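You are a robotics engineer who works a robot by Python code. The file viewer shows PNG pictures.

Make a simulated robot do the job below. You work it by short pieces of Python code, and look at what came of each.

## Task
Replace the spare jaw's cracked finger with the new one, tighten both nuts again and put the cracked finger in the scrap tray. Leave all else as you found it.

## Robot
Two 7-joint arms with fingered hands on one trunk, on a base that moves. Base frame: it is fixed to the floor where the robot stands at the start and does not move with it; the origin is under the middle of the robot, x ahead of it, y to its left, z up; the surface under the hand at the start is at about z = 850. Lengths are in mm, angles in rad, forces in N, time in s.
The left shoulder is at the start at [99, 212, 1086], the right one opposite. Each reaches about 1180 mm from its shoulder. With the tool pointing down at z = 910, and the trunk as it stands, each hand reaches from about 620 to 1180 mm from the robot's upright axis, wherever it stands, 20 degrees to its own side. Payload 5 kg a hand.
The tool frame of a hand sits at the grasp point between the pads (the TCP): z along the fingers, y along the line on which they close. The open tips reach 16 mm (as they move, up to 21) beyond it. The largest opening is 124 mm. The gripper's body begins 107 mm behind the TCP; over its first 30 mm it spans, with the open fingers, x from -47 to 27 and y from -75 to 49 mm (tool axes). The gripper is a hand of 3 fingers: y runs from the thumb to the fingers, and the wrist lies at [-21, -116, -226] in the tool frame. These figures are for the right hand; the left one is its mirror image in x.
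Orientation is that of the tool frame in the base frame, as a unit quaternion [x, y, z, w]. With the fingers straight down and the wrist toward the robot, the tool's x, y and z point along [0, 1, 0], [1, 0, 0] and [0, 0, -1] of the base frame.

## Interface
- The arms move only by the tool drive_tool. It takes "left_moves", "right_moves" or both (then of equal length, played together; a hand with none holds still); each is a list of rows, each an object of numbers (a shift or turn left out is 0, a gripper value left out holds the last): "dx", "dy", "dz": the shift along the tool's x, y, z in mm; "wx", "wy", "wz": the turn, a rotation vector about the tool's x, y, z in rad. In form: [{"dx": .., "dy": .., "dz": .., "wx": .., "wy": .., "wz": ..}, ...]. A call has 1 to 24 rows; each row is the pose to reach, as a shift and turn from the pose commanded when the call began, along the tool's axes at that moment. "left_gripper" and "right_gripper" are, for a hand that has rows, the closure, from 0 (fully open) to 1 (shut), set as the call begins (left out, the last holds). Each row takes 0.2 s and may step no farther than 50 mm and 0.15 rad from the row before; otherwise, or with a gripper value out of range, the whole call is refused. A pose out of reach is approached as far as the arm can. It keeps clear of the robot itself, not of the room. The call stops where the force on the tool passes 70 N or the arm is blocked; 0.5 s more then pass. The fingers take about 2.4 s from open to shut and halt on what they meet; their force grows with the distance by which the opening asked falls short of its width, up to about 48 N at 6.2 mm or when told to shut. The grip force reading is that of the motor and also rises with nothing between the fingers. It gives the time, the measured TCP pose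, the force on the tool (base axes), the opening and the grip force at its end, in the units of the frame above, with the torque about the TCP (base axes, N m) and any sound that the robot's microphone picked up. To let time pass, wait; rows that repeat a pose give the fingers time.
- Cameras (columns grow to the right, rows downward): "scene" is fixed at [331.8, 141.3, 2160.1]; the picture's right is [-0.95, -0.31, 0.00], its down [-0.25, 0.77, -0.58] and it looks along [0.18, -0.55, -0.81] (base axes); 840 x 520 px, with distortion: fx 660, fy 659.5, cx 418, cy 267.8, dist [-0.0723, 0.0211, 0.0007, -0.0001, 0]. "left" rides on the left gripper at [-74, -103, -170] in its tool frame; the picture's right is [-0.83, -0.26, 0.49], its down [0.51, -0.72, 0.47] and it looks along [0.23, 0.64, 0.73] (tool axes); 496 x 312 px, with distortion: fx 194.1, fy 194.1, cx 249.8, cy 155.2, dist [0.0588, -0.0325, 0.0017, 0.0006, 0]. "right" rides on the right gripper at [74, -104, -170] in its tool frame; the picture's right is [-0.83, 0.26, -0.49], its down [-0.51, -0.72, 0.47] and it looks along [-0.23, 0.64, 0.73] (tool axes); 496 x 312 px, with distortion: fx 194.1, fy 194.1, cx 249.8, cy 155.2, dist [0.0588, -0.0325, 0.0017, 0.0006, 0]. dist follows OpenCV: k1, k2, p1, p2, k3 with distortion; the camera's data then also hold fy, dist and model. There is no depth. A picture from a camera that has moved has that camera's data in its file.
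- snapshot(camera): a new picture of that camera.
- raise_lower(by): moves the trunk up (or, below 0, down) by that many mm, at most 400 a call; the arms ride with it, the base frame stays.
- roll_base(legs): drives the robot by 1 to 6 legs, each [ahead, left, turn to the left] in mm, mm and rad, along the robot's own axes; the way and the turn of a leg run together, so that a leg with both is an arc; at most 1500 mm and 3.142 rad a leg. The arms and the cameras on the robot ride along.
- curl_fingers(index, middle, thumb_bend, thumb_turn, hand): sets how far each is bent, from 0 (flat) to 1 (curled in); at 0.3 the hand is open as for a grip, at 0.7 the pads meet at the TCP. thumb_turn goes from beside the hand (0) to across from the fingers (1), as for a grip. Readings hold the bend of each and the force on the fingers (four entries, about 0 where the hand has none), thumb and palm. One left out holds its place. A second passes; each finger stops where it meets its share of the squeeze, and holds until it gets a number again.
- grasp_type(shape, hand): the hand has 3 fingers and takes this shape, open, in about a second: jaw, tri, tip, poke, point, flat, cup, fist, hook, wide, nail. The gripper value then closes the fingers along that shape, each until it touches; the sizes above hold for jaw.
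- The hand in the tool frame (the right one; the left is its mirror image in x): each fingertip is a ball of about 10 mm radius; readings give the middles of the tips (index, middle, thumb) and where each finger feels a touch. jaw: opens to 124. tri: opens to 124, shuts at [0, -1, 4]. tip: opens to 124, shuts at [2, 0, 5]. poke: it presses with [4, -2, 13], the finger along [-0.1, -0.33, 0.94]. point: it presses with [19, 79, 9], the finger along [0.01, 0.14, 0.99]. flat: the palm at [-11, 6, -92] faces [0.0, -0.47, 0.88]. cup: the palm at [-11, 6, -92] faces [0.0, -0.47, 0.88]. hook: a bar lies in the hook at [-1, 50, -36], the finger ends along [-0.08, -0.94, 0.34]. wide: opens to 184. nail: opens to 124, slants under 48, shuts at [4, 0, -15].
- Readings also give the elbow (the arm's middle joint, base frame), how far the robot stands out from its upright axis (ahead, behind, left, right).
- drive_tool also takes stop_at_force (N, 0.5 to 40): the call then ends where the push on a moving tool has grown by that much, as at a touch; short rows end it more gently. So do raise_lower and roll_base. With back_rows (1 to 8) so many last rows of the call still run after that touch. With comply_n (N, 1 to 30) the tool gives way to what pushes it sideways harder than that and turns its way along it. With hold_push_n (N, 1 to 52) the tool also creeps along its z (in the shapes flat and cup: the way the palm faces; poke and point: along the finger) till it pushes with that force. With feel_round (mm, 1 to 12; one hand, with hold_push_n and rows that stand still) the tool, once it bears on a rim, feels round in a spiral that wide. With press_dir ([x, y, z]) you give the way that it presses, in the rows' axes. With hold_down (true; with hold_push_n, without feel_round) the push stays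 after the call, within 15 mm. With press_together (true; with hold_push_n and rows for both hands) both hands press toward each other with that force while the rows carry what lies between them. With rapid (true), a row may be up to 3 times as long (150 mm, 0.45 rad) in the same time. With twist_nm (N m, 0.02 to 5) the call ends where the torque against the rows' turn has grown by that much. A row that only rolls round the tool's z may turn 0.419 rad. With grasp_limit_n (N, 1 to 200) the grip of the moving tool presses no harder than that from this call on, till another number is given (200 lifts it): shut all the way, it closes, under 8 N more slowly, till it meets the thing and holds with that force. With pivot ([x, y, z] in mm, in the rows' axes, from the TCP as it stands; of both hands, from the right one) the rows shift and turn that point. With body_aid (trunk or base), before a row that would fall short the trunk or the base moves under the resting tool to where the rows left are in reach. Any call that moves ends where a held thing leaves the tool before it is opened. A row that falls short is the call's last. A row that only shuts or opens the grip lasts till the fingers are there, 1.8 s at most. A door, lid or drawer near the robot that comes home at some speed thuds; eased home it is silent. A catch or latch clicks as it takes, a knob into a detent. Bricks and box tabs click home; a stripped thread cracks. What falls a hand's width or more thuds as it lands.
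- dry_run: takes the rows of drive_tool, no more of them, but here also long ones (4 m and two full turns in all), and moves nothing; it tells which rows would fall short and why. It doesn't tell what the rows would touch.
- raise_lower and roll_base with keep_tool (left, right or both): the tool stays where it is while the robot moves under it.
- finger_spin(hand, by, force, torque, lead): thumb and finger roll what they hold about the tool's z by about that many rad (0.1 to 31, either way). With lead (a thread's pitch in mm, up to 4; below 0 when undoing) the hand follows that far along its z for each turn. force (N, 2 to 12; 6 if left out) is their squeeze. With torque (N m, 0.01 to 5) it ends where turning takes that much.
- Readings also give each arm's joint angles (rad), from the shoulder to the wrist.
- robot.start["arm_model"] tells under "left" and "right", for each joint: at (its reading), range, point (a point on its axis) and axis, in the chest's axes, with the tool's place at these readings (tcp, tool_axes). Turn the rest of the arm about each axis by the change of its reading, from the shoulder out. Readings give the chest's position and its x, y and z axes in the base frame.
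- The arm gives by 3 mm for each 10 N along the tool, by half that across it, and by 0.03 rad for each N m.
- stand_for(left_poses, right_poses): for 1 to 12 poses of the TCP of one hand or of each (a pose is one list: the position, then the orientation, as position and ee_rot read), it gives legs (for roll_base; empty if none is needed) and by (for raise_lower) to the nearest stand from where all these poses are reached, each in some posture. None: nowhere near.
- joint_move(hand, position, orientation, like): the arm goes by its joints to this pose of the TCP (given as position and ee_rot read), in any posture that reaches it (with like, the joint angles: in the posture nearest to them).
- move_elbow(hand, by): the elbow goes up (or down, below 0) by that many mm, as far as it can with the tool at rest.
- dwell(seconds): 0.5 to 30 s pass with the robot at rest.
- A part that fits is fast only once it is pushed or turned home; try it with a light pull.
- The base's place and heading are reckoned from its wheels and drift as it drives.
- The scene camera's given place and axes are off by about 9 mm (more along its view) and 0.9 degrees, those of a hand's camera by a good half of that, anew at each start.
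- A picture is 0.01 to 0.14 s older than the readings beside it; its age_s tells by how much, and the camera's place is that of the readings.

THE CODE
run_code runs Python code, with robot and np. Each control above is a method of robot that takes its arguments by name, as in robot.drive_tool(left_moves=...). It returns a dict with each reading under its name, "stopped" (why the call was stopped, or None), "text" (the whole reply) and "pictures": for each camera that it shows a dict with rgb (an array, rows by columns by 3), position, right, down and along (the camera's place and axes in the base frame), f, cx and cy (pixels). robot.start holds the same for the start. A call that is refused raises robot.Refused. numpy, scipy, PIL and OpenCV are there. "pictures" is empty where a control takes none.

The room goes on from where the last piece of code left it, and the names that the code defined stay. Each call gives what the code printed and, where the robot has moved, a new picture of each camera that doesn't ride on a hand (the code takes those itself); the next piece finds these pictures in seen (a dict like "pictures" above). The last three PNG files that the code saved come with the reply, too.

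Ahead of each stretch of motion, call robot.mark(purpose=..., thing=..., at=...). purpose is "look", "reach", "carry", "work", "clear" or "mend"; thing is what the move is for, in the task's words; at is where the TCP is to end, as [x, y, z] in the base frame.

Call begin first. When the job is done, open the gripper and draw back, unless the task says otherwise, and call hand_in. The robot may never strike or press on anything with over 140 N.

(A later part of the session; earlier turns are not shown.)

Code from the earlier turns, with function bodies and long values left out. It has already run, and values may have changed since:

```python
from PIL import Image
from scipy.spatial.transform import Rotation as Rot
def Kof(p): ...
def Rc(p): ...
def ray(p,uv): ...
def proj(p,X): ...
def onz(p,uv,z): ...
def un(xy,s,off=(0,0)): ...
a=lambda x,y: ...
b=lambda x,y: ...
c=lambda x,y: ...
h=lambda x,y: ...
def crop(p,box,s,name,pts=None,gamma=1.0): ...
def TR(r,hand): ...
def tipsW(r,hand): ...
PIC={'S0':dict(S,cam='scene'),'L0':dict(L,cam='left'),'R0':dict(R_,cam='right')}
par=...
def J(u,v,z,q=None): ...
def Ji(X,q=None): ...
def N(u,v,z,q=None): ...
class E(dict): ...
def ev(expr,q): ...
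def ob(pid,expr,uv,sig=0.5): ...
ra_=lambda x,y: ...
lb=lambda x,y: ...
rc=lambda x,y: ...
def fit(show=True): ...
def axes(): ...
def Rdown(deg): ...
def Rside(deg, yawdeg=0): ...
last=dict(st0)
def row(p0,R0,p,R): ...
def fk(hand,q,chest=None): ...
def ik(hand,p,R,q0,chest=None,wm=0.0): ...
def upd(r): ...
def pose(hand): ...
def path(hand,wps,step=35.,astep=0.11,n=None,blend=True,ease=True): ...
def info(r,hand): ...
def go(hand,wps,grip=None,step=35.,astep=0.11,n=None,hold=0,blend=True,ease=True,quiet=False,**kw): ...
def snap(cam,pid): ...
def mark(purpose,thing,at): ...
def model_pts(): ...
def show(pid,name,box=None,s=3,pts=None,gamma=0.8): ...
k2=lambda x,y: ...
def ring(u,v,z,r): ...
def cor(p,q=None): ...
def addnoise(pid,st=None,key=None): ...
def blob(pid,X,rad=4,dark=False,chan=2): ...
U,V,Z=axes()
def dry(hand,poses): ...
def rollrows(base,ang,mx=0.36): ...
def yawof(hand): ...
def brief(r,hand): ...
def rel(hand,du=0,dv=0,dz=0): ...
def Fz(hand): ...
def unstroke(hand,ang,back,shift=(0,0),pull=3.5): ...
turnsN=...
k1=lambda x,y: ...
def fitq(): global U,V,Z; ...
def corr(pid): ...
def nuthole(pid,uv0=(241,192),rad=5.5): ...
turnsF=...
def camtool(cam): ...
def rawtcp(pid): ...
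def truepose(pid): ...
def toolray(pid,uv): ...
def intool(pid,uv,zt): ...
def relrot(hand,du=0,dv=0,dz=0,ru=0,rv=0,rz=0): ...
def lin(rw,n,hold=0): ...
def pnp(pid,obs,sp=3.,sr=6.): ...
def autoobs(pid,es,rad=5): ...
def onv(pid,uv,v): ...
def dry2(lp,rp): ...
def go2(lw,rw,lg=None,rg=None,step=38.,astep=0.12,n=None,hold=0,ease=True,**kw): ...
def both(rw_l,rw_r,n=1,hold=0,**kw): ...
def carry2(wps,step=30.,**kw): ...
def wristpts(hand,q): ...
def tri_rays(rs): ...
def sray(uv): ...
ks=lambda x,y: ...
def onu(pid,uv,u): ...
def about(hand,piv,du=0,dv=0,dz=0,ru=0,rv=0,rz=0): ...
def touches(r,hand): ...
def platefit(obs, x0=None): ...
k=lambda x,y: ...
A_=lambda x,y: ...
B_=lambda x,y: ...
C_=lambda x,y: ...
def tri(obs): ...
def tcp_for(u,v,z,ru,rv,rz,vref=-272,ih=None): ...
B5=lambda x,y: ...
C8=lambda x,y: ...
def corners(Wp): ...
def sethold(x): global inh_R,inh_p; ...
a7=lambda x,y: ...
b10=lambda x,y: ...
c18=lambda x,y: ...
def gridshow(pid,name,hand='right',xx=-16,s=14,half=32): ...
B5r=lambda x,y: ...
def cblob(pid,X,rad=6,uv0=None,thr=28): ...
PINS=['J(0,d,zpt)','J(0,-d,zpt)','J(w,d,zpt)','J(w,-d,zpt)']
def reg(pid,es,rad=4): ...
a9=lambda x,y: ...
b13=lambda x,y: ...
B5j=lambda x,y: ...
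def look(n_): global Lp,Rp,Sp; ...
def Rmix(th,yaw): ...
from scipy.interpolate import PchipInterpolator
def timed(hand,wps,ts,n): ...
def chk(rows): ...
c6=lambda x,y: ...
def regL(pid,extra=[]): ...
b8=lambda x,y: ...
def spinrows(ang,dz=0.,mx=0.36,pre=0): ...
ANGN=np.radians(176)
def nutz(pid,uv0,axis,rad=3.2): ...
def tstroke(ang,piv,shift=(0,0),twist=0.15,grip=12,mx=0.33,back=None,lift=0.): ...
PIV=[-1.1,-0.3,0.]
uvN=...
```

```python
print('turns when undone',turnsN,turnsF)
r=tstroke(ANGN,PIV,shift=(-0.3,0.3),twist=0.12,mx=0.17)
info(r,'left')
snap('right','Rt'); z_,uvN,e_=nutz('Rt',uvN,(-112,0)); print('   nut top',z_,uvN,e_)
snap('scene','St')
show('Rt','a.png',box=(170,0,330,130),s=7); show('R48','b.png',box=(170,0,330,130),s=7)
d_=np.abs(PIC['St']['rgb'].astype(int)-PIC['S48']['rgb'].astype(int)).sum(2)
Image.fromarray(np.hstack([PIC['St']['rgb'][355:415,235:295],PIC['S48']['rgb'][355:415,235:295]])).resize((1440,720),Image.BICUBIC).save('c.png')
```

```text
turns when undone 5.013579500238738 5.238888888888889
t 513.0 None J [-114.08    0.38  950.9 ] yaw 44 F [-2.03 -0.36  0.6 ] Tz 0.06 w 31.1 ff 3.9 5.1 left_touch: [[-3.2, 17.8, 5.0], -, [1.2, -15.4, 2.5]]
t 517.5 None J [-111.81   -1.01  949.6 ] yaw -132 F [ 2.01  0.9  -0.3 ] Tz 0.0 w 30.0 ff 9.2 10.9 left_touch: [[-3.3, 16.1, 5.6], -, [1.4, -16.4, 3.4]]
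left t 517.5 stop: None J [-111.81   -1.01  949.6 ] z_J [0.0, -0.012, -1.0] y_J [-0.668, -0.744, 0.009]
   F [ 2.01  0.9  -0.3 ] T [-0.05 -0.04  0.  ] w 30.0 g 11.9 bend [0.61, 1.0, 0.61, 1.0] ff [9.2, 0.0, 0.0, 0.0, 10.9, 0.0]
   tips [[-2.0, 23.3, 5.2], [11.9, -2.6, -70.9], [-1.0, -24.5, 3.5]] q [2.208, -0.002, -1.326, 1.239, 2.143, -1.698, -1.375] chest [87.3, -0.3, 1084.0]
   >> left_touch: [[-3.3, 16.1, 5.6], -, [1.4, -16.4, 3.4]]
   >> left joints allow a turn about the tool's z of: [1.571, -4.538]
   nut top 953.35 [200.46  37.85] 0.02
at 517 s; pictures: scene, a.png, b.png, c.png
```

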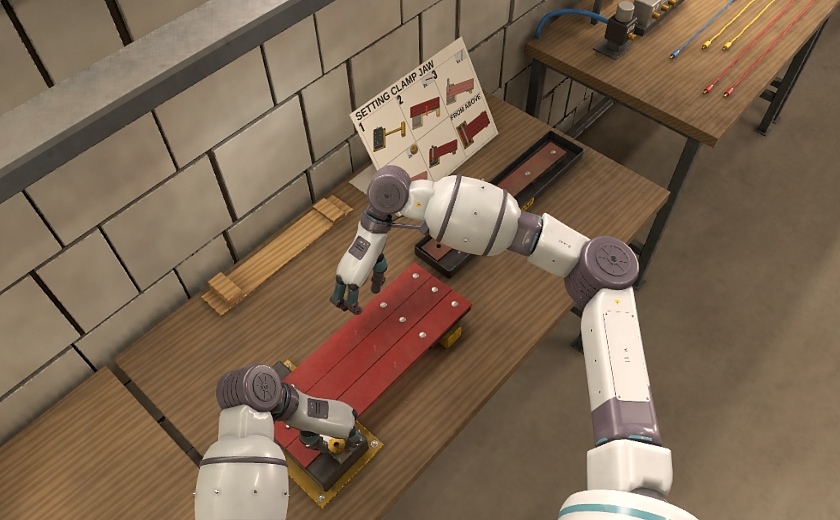

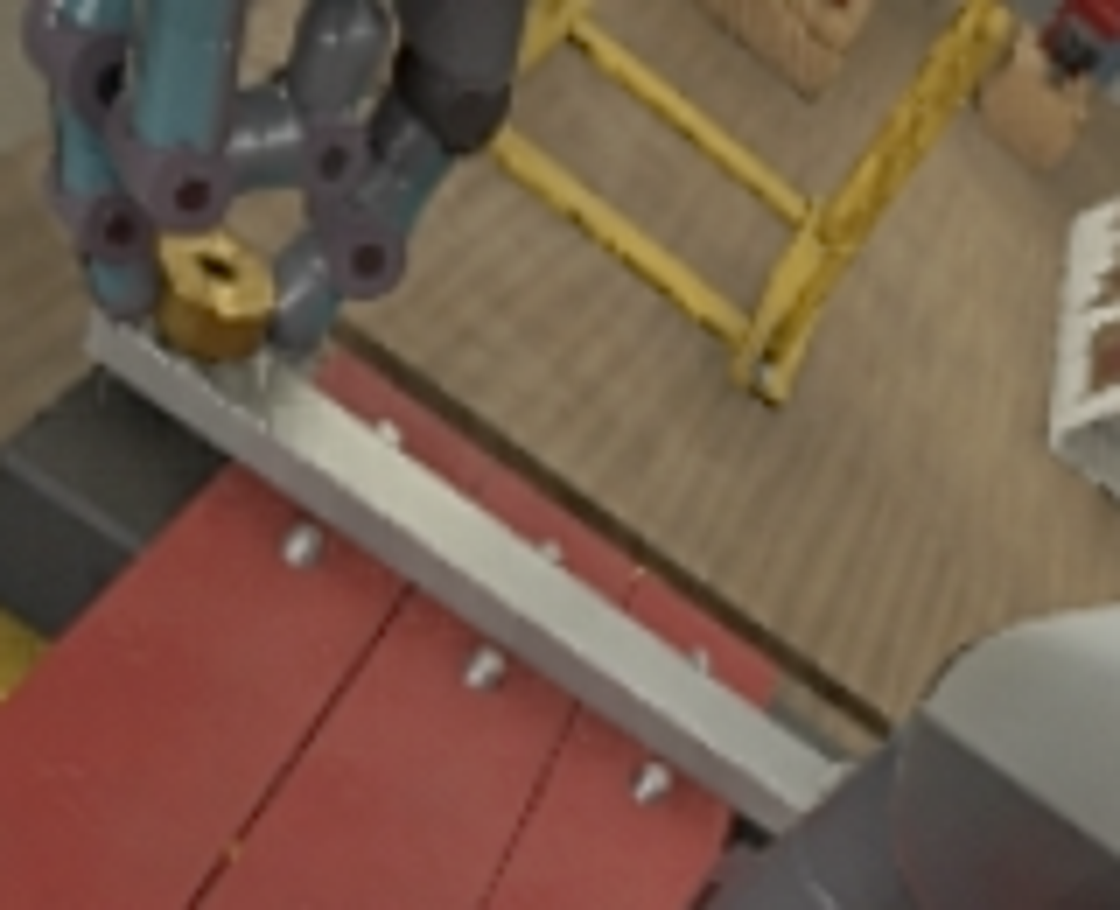

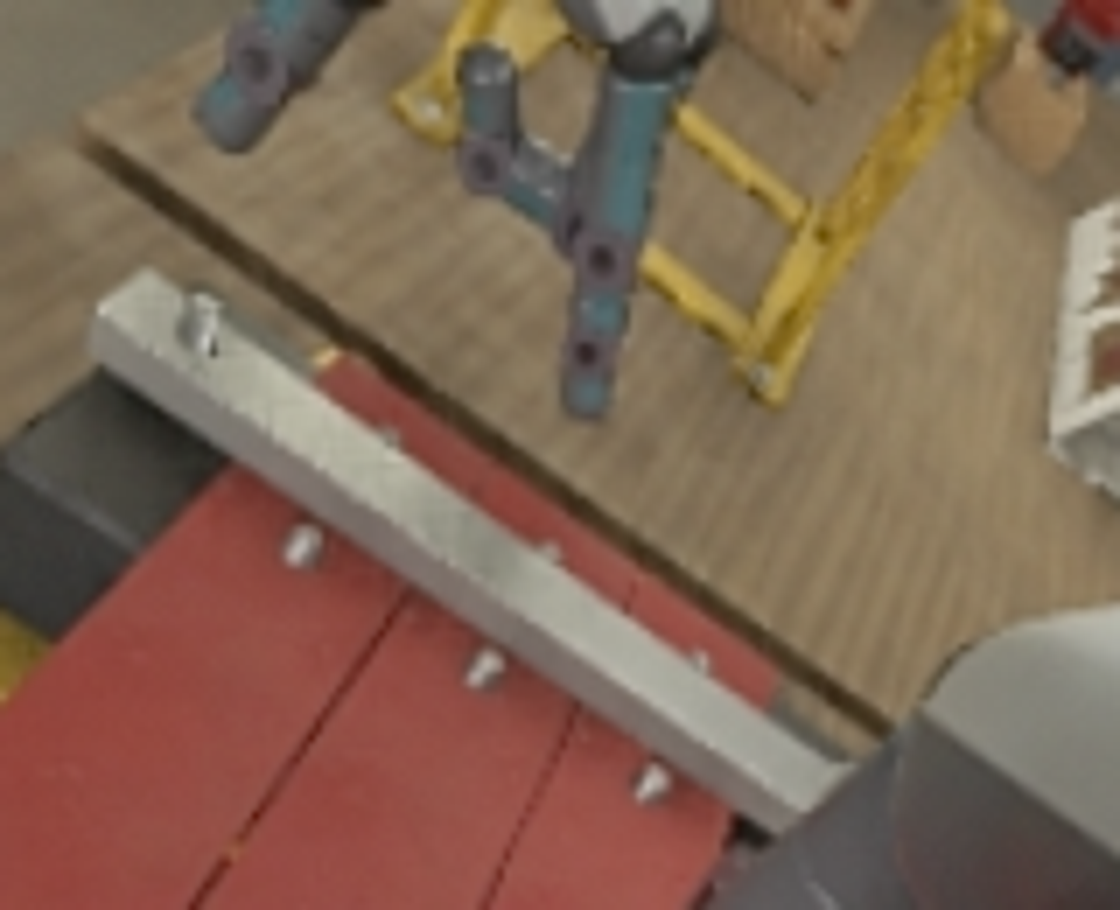

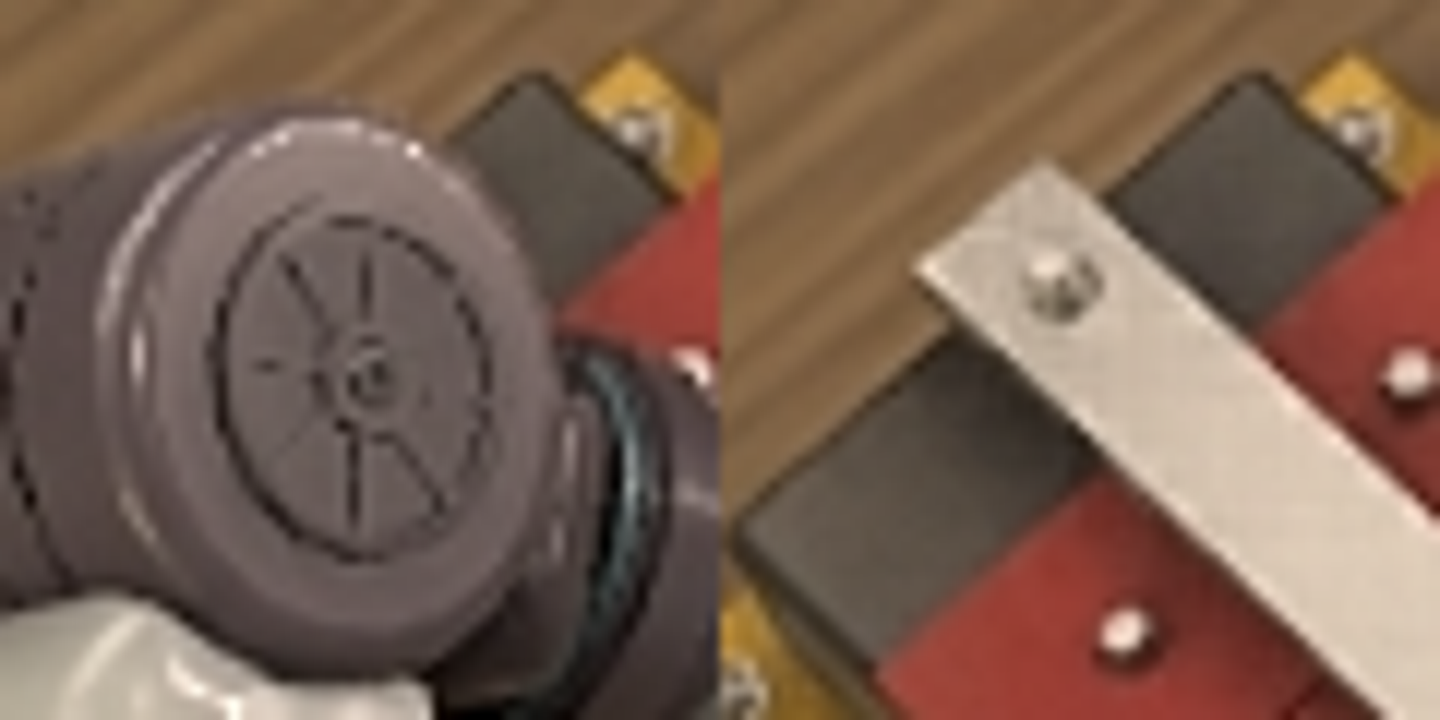

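```python
pl,Rl=pose('left')
lp=[(pl,Rl),(pl+30*Z,Rl),(J(-70,45,992),Rdown(-95)),(J(15,115,965),Rdown(-35)),(J(44.3,134,915),Rdown(-3)),(J(44.8,134.3,867.2),Rdown(0))]
A=timed('left',lp,[1.5,4,7.5,12.5,16,20],20)
# pure rolls about the tool's z
for r_ in A: r_['wx']=r_['wy']=0.
p_=pose('left')[1][:,2]; print('tool z',(p_@np.c_[U,V,Z]).round(4))
A=timed('left',lp,[1.5,4,8.5,16,20,24],24); chk(A); print(robot.dry_run(left_moves=A)['text'].split('\n')[0])
```

```text
tool z [ 0.   -0.01 -1.  ]
max step 17.9 max turn 0.184
every row is in reach
at 517 s; pictures: scene
```

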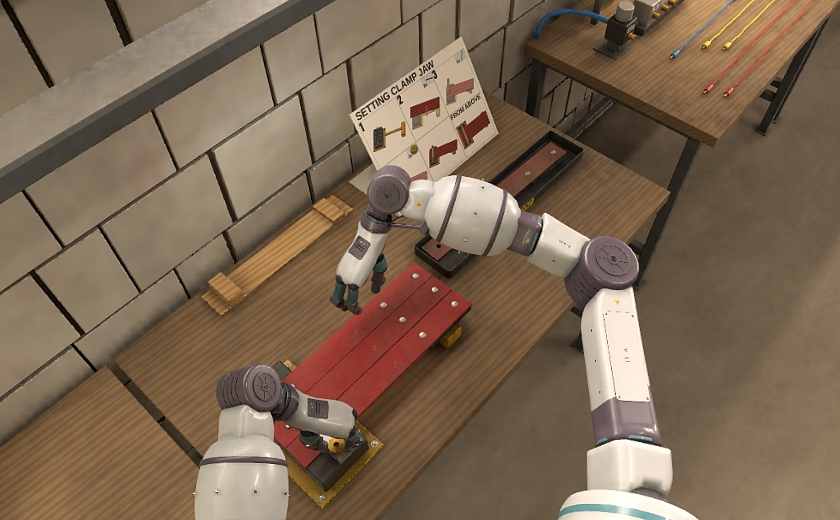

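```python
def timed2(hand,P,ts,Rend,t0,t1,n):
    p0,R0=pose(hand); f=PchipInterpolator(np.r_[0,ts],np.array([p0]+P)); rv=Rot.from_matrix(R0.T@Rend).as_rotvec()
    g=lambda t:np.interp(t,[t0,t0+2,t1-2,t1],[0,1/(t1-t0-2),1-1/(t1-t0-2),1])
    return [row(p0,R0,f(min(i+1,ts[-1])),R0@Rot.from_rotvec(rv*g(i+1)).as_matrix()) for i in range(n)]
A=timed2('left',[pl,pl+30*Z,J(-70,45,990),J(15,115,965),J(44.3,134,915),J(44.8,134.3,867.2)],[1.5,4,8,13.5,18,22],Rdown(0),2,20.5,22); chk(A)
t_=robot.dry_run(left_moves=A)['text'].split('\n')[0]; print(t_)
mark('reach','far nut',J(44.8,134.3,867.2))
r=upd(robot.drive_tool(left_moves=A,left_gripper=0.6)); brief(r,'left')
snap('left','L53'); uv=nuthole('L53'); print(uv,intool('L53',uv,-4.5).round(1))
show('L53','a.png',s=3)
```

```text
max step 23.6 max turn 0.14
every row is in reach
t 523.5 None J [ 43.69 134.97 867.5 ] yaw -0 F [-0.78 -0.46  0.  ] Tz -0.04 w 51.3 ff 0.0 0.0
[240.74 190.94] [-1.2 -0.5 -4.5]
at 524 s; pictures: scene, a.png
```

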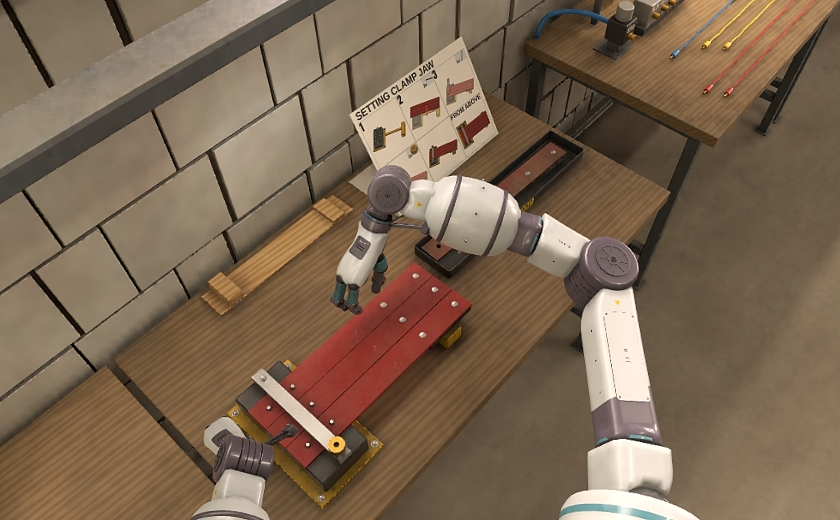

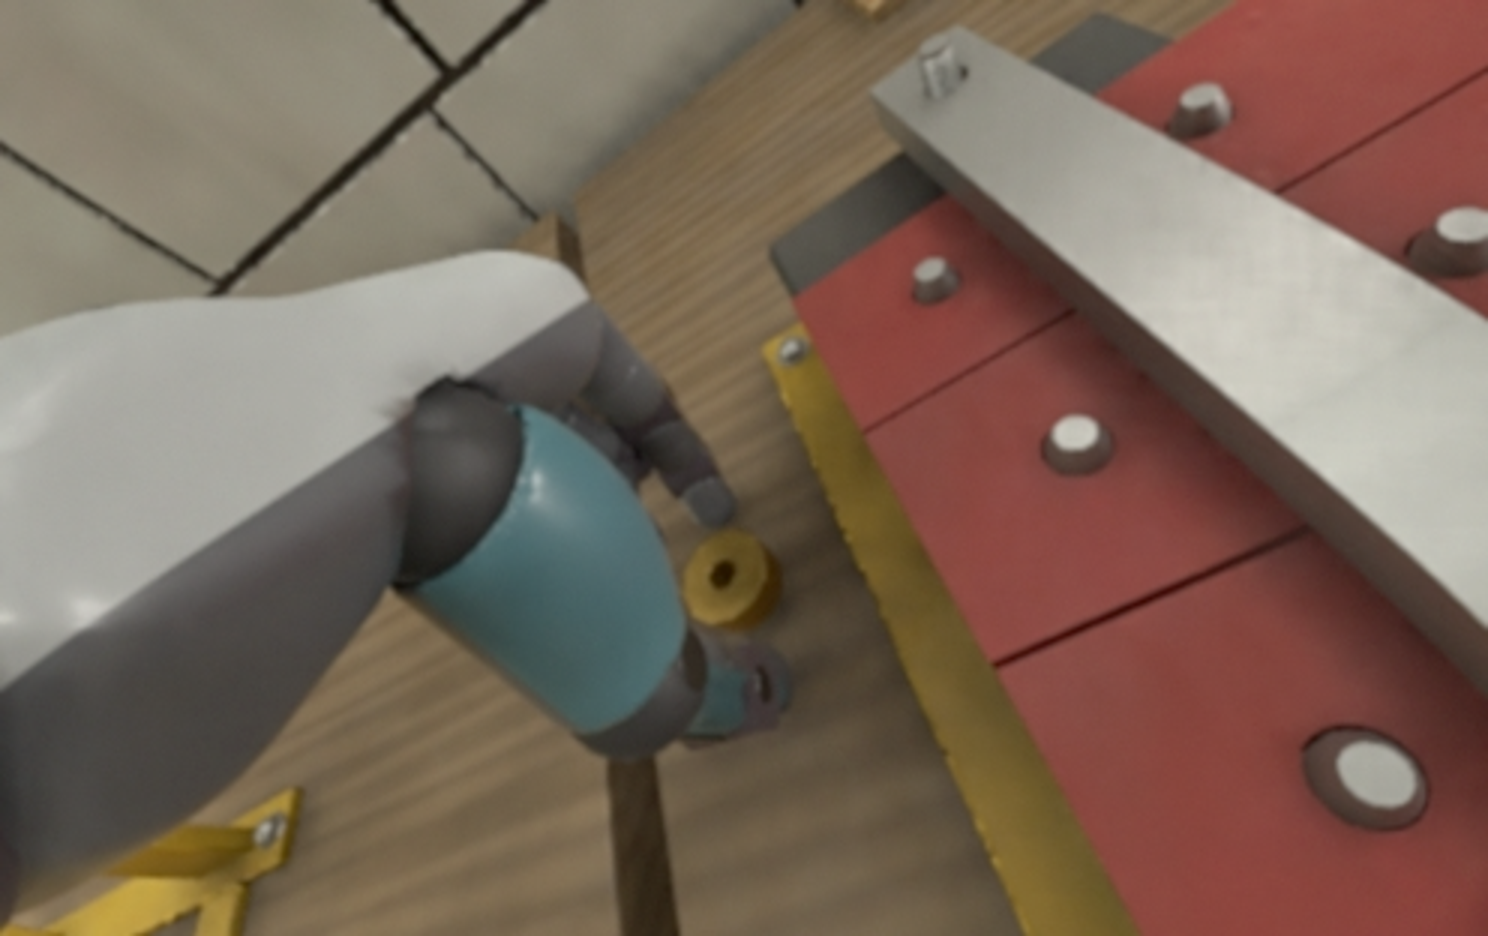

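```python
r=upd(robot.drive_tool(left_moves=[dict(dz=0.3),dict(dz=0.3)],left_gripper=1.0,grasp_limit_n=12)); brief(r,'left')
if last['left_finger forces'][0]<8: r=upd(robot.dwell(seconds=0.5)); brief(r,'left')
if last['left_finger forces'][0]>8:
    Rg=Rdown(50); tgt=J(112,0,964.5)-Rg@np.array([-1.4,-0.4,0])
    mark('carry','far nut',J(112,0,957))
    lp=[(J(45,132,900),Rdown(3)),(J(56,108,955),Rdown(16)),(J(100,28,978),Rdown(41)),(tgt+7*Z,Rg),(tgt,Rg)]
    A=timed('left',lp,[2.5,5,9,12,14],14); chk(A); t_=robot.dry_run(left_moves=A)['text'].split('\n')[0]; print(t_)
    if t_.startswith('every'):
        r=upd(robot.drive_tool(left_moves=A)); info(r,'left')
        snap('left','L54'); snap('right','R54'); snap('scene','S54')
        show('L54','a.png',s=3); show('R54','b.png',s=3); show('Lt','c.png',s=3)
```

```text
t 525.8 None J [ 43.79 135.23 867.3 ] yaw -0 F [ 0.04 -0.09 -0.5 ] Tz -0.02 w 30.1 ff 9.2 9.3 left_touch: [[-0.9, 16.8, 3.5], -, [-0.7, -15.5, 3.1]]
max step 27.9 max turn 0.122
every row is in reach
left t 529.3 stop: None J [111.25   0.88 964.1 ] z_J [-0.002, 0.002, -1.0] y_J [0.642, 0.767, 0.001]
   F [ 0.29  0.57 -1.5 ] T [-0.    0.01 -0.01] w 30.1 g 12.5 bend [0.61, 1.0, 0.61, 1.0] ff [9.1, 0.0, 0.0, 0.0, 9.0, 0.0]
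   tips [[-1.9, 24.3, 4.1], [12.9, -3.3, -71.4], [0.1, -23.4, 2.7]] q [2.421, -0.326, -1.618, 0.857, 1.145, -1.646, 1.593] chest [86.1, -0.1, 1085.3]
   >> left_touch: [[-1.5, 16.5, 4.1], -, [-0.9, -15.7, 2.9]]
   >> left joints allow a turn about the tool's z of: [2.269, -0.175]
at 529 s; pictures: scene, a.png, b.png, c.png
```

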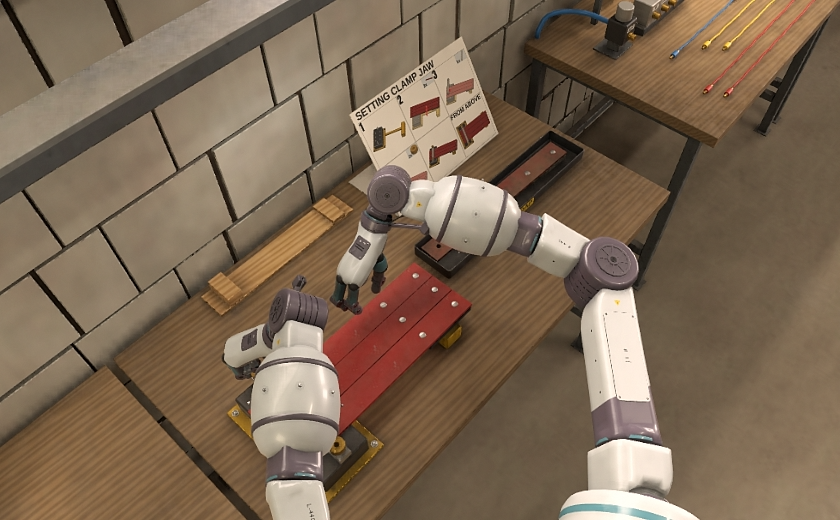

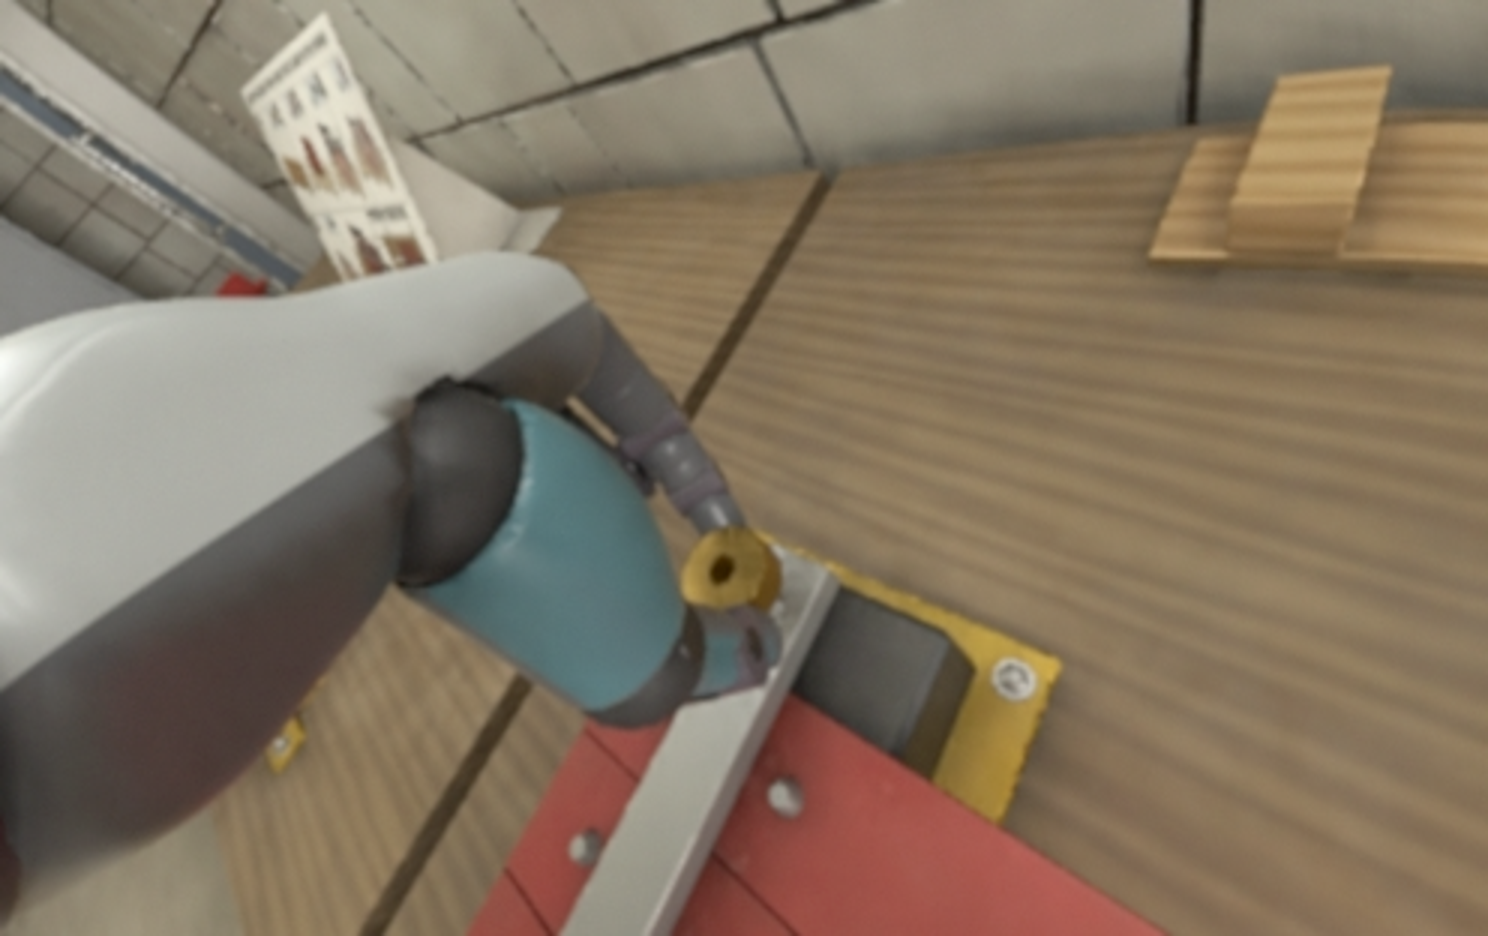

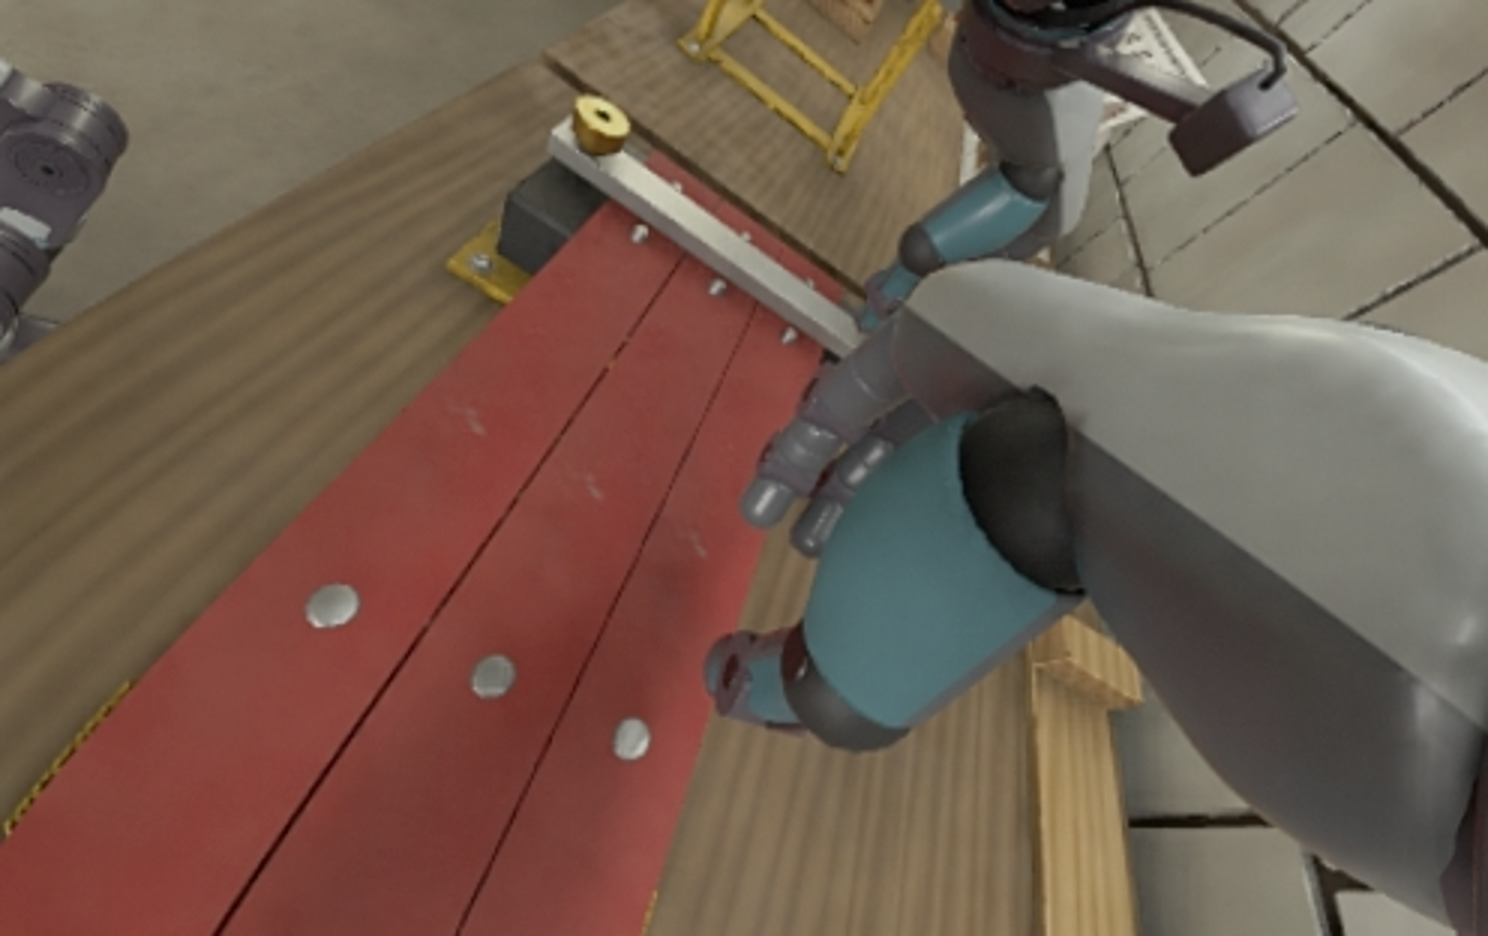

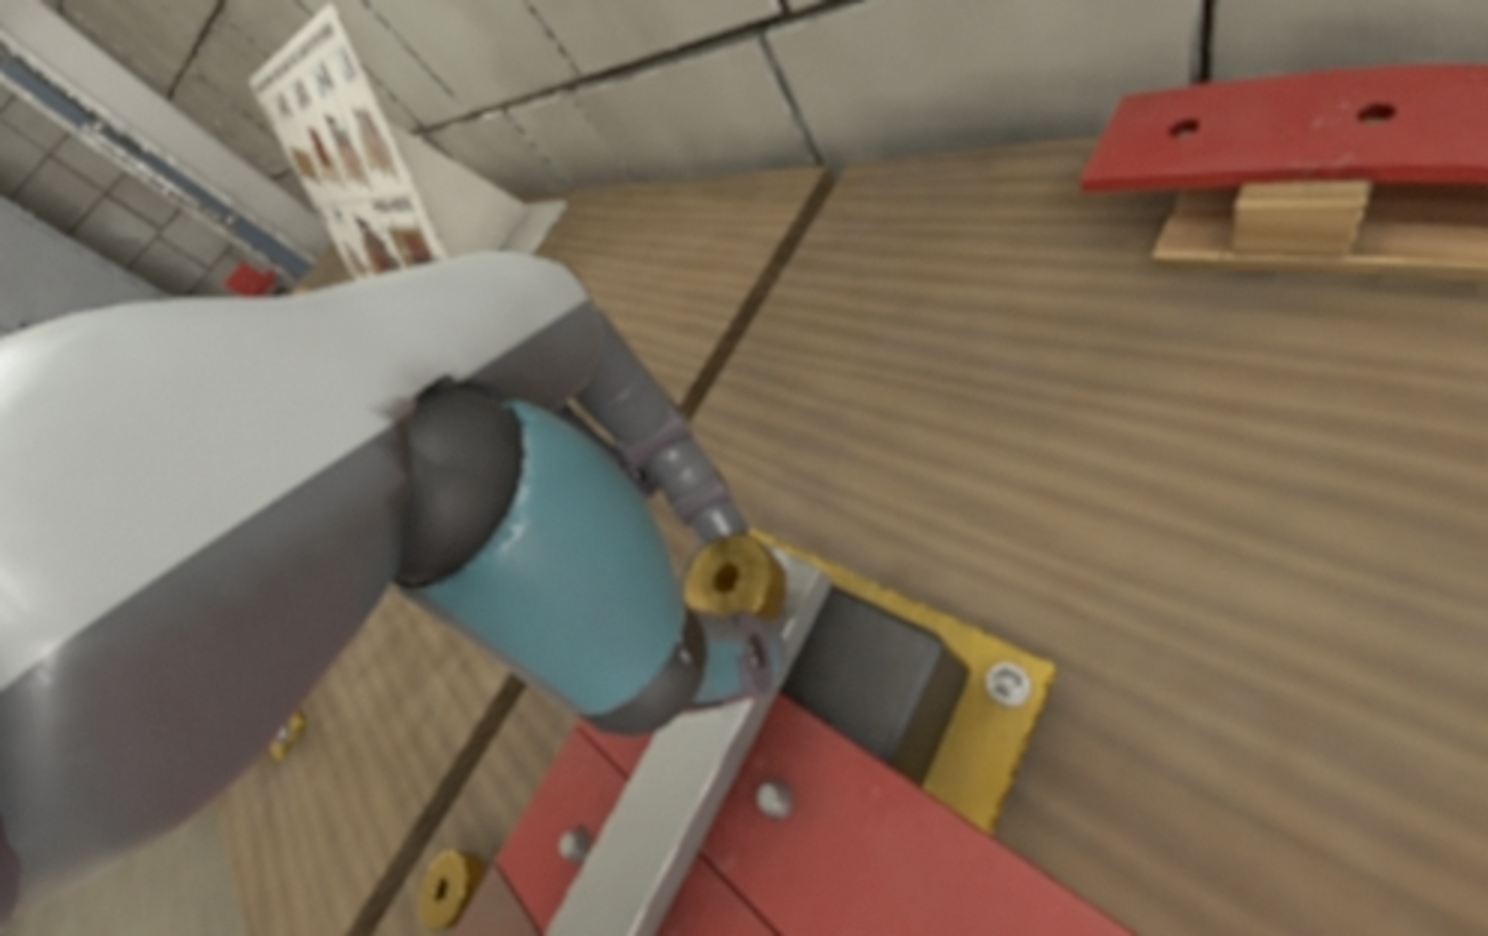

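```python
def regF(pid,quiet=False):
    o=[('J(su,-sv2,zs)',cblob(pid,J(par['su'],-par['sv2'],par['zs']),9,thr=45))]+autoobs(pid,PINS[2:],5); pnp(pid,o,1.5,3)
    o=o[:1]+autoobs(pid,PINS[2:],5); pnp(pid,o,1.5,3)
    if not quiet: print([(e,np.round(uv-proj(cor(PIC[pid]),ev(e,par))[0],1).tolist()) for e,uv in o])
for pid in ('L54','Lt','L11'):
    regF(pid); tp,Rt_=truepose(pid); uv=nuthole(pid)
    print(pid,'TCP',Ji(tp).round(2),'read',Ji(np.array(PIC[pid]['st']['left_position'])),'axis',(np.c_[U,V,Z].T@Rt_[:,2]).round(4),uv.round(2),'hole',[Ji(tp+Rt_@intool(pid,uv,zt)).round(2).tolist() for zt in (-2,-3,-4,-6)],[intool(pid,uv,zt).round(1).tolist() for zt in (-3,-4)])
for pid in ('L53','L49','L50','L51'): print(pid,nuthole(pid).round(2))
```

```text
L54 pnp [ 0.37  0.03  0.6  -0.55  0.98 -1.37] res 0.23
L54 pnp [ 0.37  0.03  0.6  -0.55  0.98 -1.37] res 0.23
[('J(su,-sv2,zs)', [-0.2, -0.2]), ('J(w,-d,zpt)', [0.2, 0.2])]
L54 TCP [112.41   0.28 964.16] read [111.25   0.88 964.1 ] axis [-0.  0. -1.] [240.38 189.41] hole [[114.41, 2.41, 966.16], [114.34, 1.61, 967.16], [114.27, 0.82, 968.16], [114.14, -0.77, 970.16]] [[-0.6, 2.3, -3.0], [-1.1, 1.6, -4.0]]
Lt pnp [-0.08 -0.06  0.86 -0.74  1.22 -1.62] res 0.3
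Lt pnp [-0.08 -0.06  0.86 -0.74  1.22 -1.62] res 0.3
[('J(su,-sv2,zs)', [-0.3, -0.2]), ('J(w,-d,zpt)', [0.3, 0.2])]
Lt TCP [114.21  -1.1  962.19] read [113.12  -1.57 961.2 ] axis [-0.  0. -1.] [241.69 192.28] hole [[114.23, -2.28, 964.19], [114.19, -3.06, 965.19], [114.14, -3.83, 966.18], [114.06, -5.38, 968.18]] [[-1.2, -1.5, -3.0], [-1.7, -2.2, -4.0]]
L11 pnp [ 0.23 -0.56  1.23 -1.08  1.04 -1.47] res 0.39
L11 pnp [ 0.28 -0.53  1.29 -1.12  1.17 -1.66] res 0.42
[('J(su,-sv2,zs)', [-0.4, -0.2]), ('J(w,-d,zpt)', [0.4, 0.2])]
L11 TCP [113.62   0.4  954.48] read [112.37   0.84 954.4 ] axis [ 0.  0. -1.] [240.69 193.03] hole [[112.49, -0.12, 956.48], [112.45, -0.9, 957.48], [112.41, -1.68, 958.48], [112.33, -3.23, 960.48]] [[0.1, -1.7, -3.0], [-0.4, -2.4, -4.0]]
L53 [240.74 190.94]
L49 [241.45 190.14]
L50 [241.   190.47]
L51 [240.63 190.69]
at 529 s; pictures: none, as the robot has not moved
```

```python
rows=[rel('left',-1.7,-0.5,-0.7)]+[rel('left',-1.7,-0.5,-d_) for d_ in (2,3.5,5,6.5,8,9.5,11)]
r=upd(robot.drive_tool(left_moves=rows,stop_at_force=4)); info(r,'left')
snap('left','L55'); regF('L55'); tp,Rt_=truepose('L55'); print(Ji(tp),nuthole('L55'))
show('L55','a.png',box=(180,140,360,312),s=6)
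```

```text
left t 531.6 stop: stopped in row 8 (left hand): the force on the tool changed by as much as was asked; the commanded pose now lies on the row's line, as far along as the tool got J [109.44   0.29 956.7 ] z_J [-0.001, 0.004, -1.0] y_J [0.643, 0.766, 0.002]
   F [0.51 0.34 0.2 ] T [ 0.    0.   -0.02] w 30.5 g 11.9 bend [0.61, 1.0, 0.61, 1.0] ff [9.9, 0.1, 0.0, 0.0, 9.8, 0.0]
   tips [[-1.9, 24.3, 4.1], [12.9, -3.3, -71.4], [0.1, -23.4, 2.7]] q [2.41, -0.321, -1.618, 0.871, 1.136, -1.648, 1.606] chest [85.8, -0.1, 1085.3]
   >> left_touch: [[-0.8, 17.1, 4.4], -, [-1.0, -14.5, 3.1]]
   >> left joints allow a turn about the tool's z of: [2.269, -0.175]
   >> stopped in row 8 (left hand): the force on the tool changed by as much as was asked; the commanded pose now lies on the row's line, as far along as the tool got
L55 pnp [ 0.79 -0.58  0.29 -0.54  0.59 -0.85] res 0.19
L55 pnp [ 0.79 -0.58  0.29 -0.54  0.59 -0.85] res 0.19
[('J(su,-sv2,zs)', [-0.2, -0.1]), ('J(w,-d,zpt)', [0.1, 0.2])]
[110.37  -0.61 957.33] [240.28 189.27]
at 532 s; pictures: scene, a.png
```

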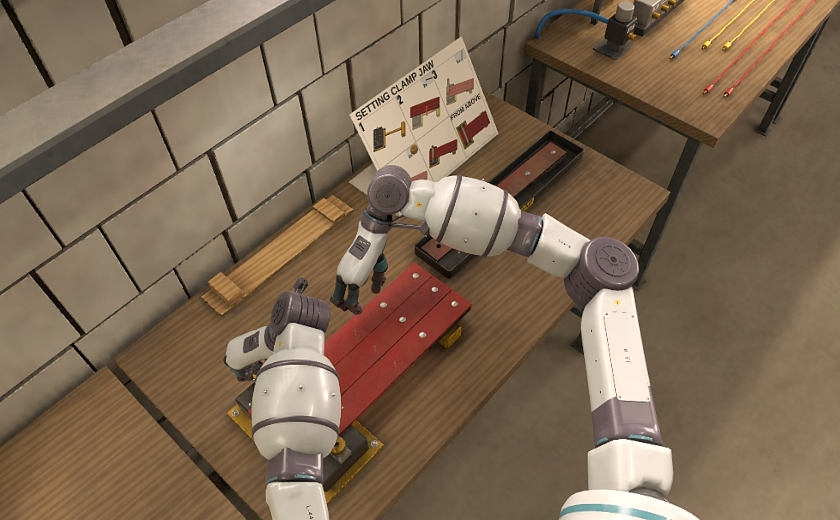

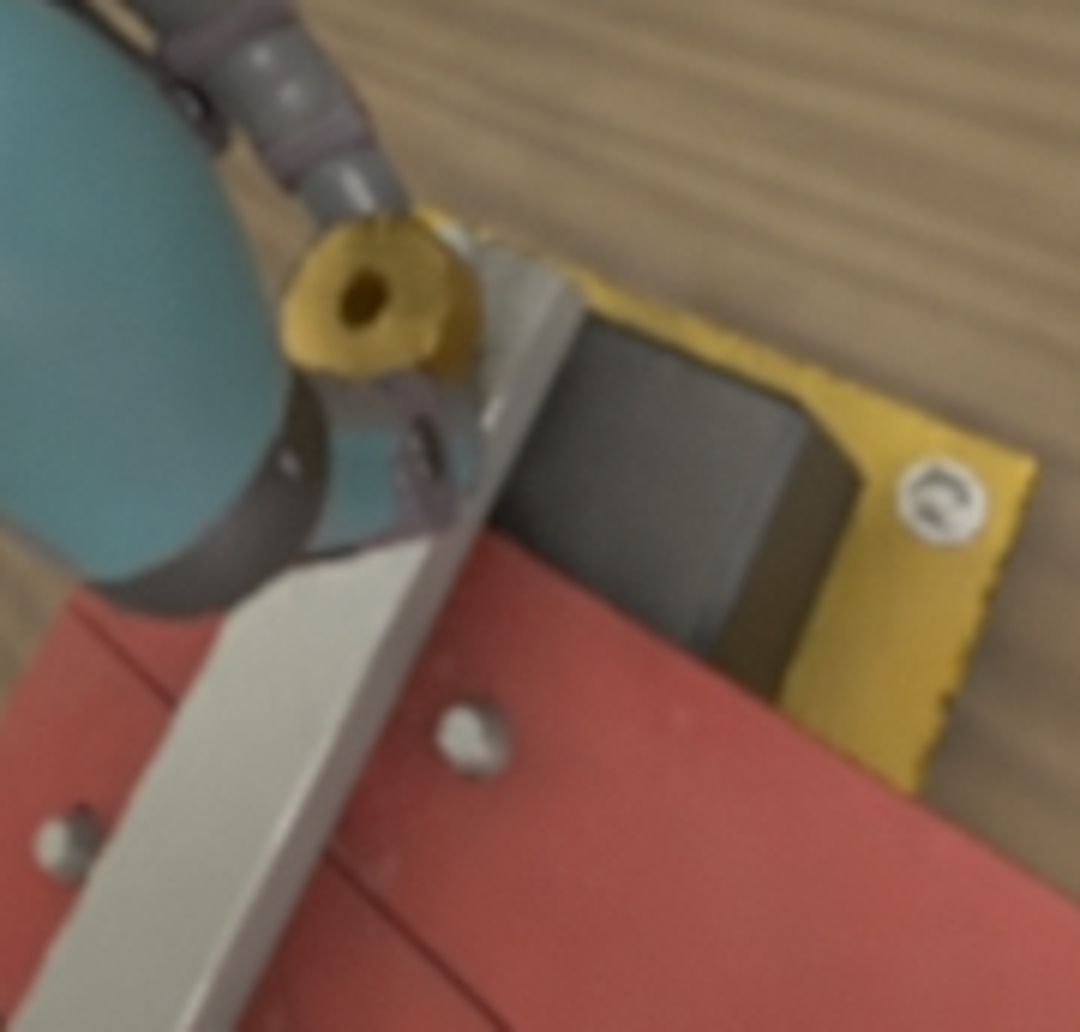

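```python
ANGF=np.radians(116); PIVF=[-1.1,0.3,0.]
mark('work','far nut',J(112,0,948.5))
def farz(pid):
    import io,contextlib
    with contextlib.redirect_stdout(io.StringIO()): regF(pid,True)
    uv=nuthole(pid); pc=cor(PIC[pid]); zs=np.arange(945,970,0.05)
    P=proj(pc,np.array([J(112,0,z_) for z_ in zs])); i=np.argmin(np.linalg.norm(P-uv,axis=1)); return float(zs[i].round(2)),float(np.linalg.norm(P[i]-uv).round(2)),Ji(truepose(pid)[0]).round(1)
print(farz('L55'),farz('L11'))
r=upd(robot.drive_tool(left_moves=spinrows(ANGF,0.9,0.28),pivot=PIVF,twist_nm=0.15)); brief(r,'left')
def fstroke(ang,piv,shift=(0,0),twist=0.15,grip=12,mx=0.33,back=None,lift=0.):
    back=back or ang; b_=rel('left',shift[0],shift[1],lift)
    rows=[dict(dz=0.),dict(b_)]+[dict(b_,wz=r_['wz']) for r_ in spinrows(-back,0,0.38)]
    r=upd(robot.drive_tool(left_moves=rows,left_gripper=0.63,pivot=piv))
    if r.get('stopped'): brief(r,'left'); return r
    r=upd(robot.drive_tool(left_moves=[dict(dz=0.)],left_gripper=1.0,grasp_limit_n=grip)); brief(r,'left')
    snap('left','Lf'); print('    top before stroke',farz('Lf'))
    r=upd(robot.drive_tool(left_moves=spinrows(ang,1.5*ang/(2*np.pi),mx),pivot=piv,twist_nm=twist)); brief(r,'left')
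    return r
nF=1
for i in range(3):
    if r.get('stopped'): break
    r=fstroke(ANGF,PIVF); nF+=1
snap('scene','St'); show('St','a.png',box=(200,320,400,500),s=6)
```

```text
(961.55, 0.3, array([110.4,  -0.6, 957.3])) (956.35, 0.49, array([113.6,   0.4, 954.5]))
t 533.9 None J [112.3    1.24 956.8 ] yaw -66 F [0.55 2.44 1.1 ] Tz 0.05 w 29.7 ff 8.9 10.8 left_touch: [[-1.2, 16.1, 3.5], -, [-0.3, -16.1, 2.8]]
t 539.5 None J [110.49  -0.34 954.5 ] yaw 50 F [ 2.47  2.32 -0.1 ] Tz 0.05 w 28.0 ff 12.0 9.1 left_touch: [[-3.2, 16.1, 5.3], -, [1.5, -16.7, 3.4]]
    top before stroke (961.85, 0.32, array([111.3,   0.9, 956.1]))
t 541.7 None J [111.64  -0.7  954.6 ] yaw -66 F [ 0.95 -1.87  0.  ] Tz 0.05 w 27.1 ff 11.7 9.6 left_touch: [[-2.4, 16.5, 4.8], -, [2.2, -15.9, 2.9]]
t 546.6 None J [110.03   0.44 954.4 ] yaw 50 F [ 1.63  1.5  -0.5 ] Tz 0.0 w 29.2 ff 7.8 5.9 left_touch: [[-1.1, 15.7, 5.3], -, [-1.4, -17.1, 3.4]]
    top before stroke (960.9, 0.21, array([111.1,   1.1, 955. ]))
t 548.7 None J [111.67   0.19 954.2 ] yaw -66 F [-0.06 -2.55  1.4 ] Tz 0.02 w 28.2 ff 11.5 9.4 left_touch: [[-0.9, 14.6, 4.6], -, [-1.4, -16.1, 2.7]]
t 553.6 None J [109.12   0.25 953.5 ] yaw 50 F [ 0.45  1.19 -0.4 ] Tz 0.01 w 28.3 ff 9.7 7.8 left_touch: [[-3.3, 17.5, 5.2], -, [2.1, -17.6, 2.0]]
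    top before stroke (960.45, 0.16, array([110.7,   0.7, 954.7]))
t 556.2 None J [111.65  -0.48 953.5 ] yaw -66 F [ 0.7  -0.34  0.9 ] Tz 0.03 w 28.6 ff 10.4 10.5 left_touch: [[-2.9, 15.8, 5.4], -, [0.5, -16.5, 2.5]]
at 556 s; pictures: scene, a.png
```

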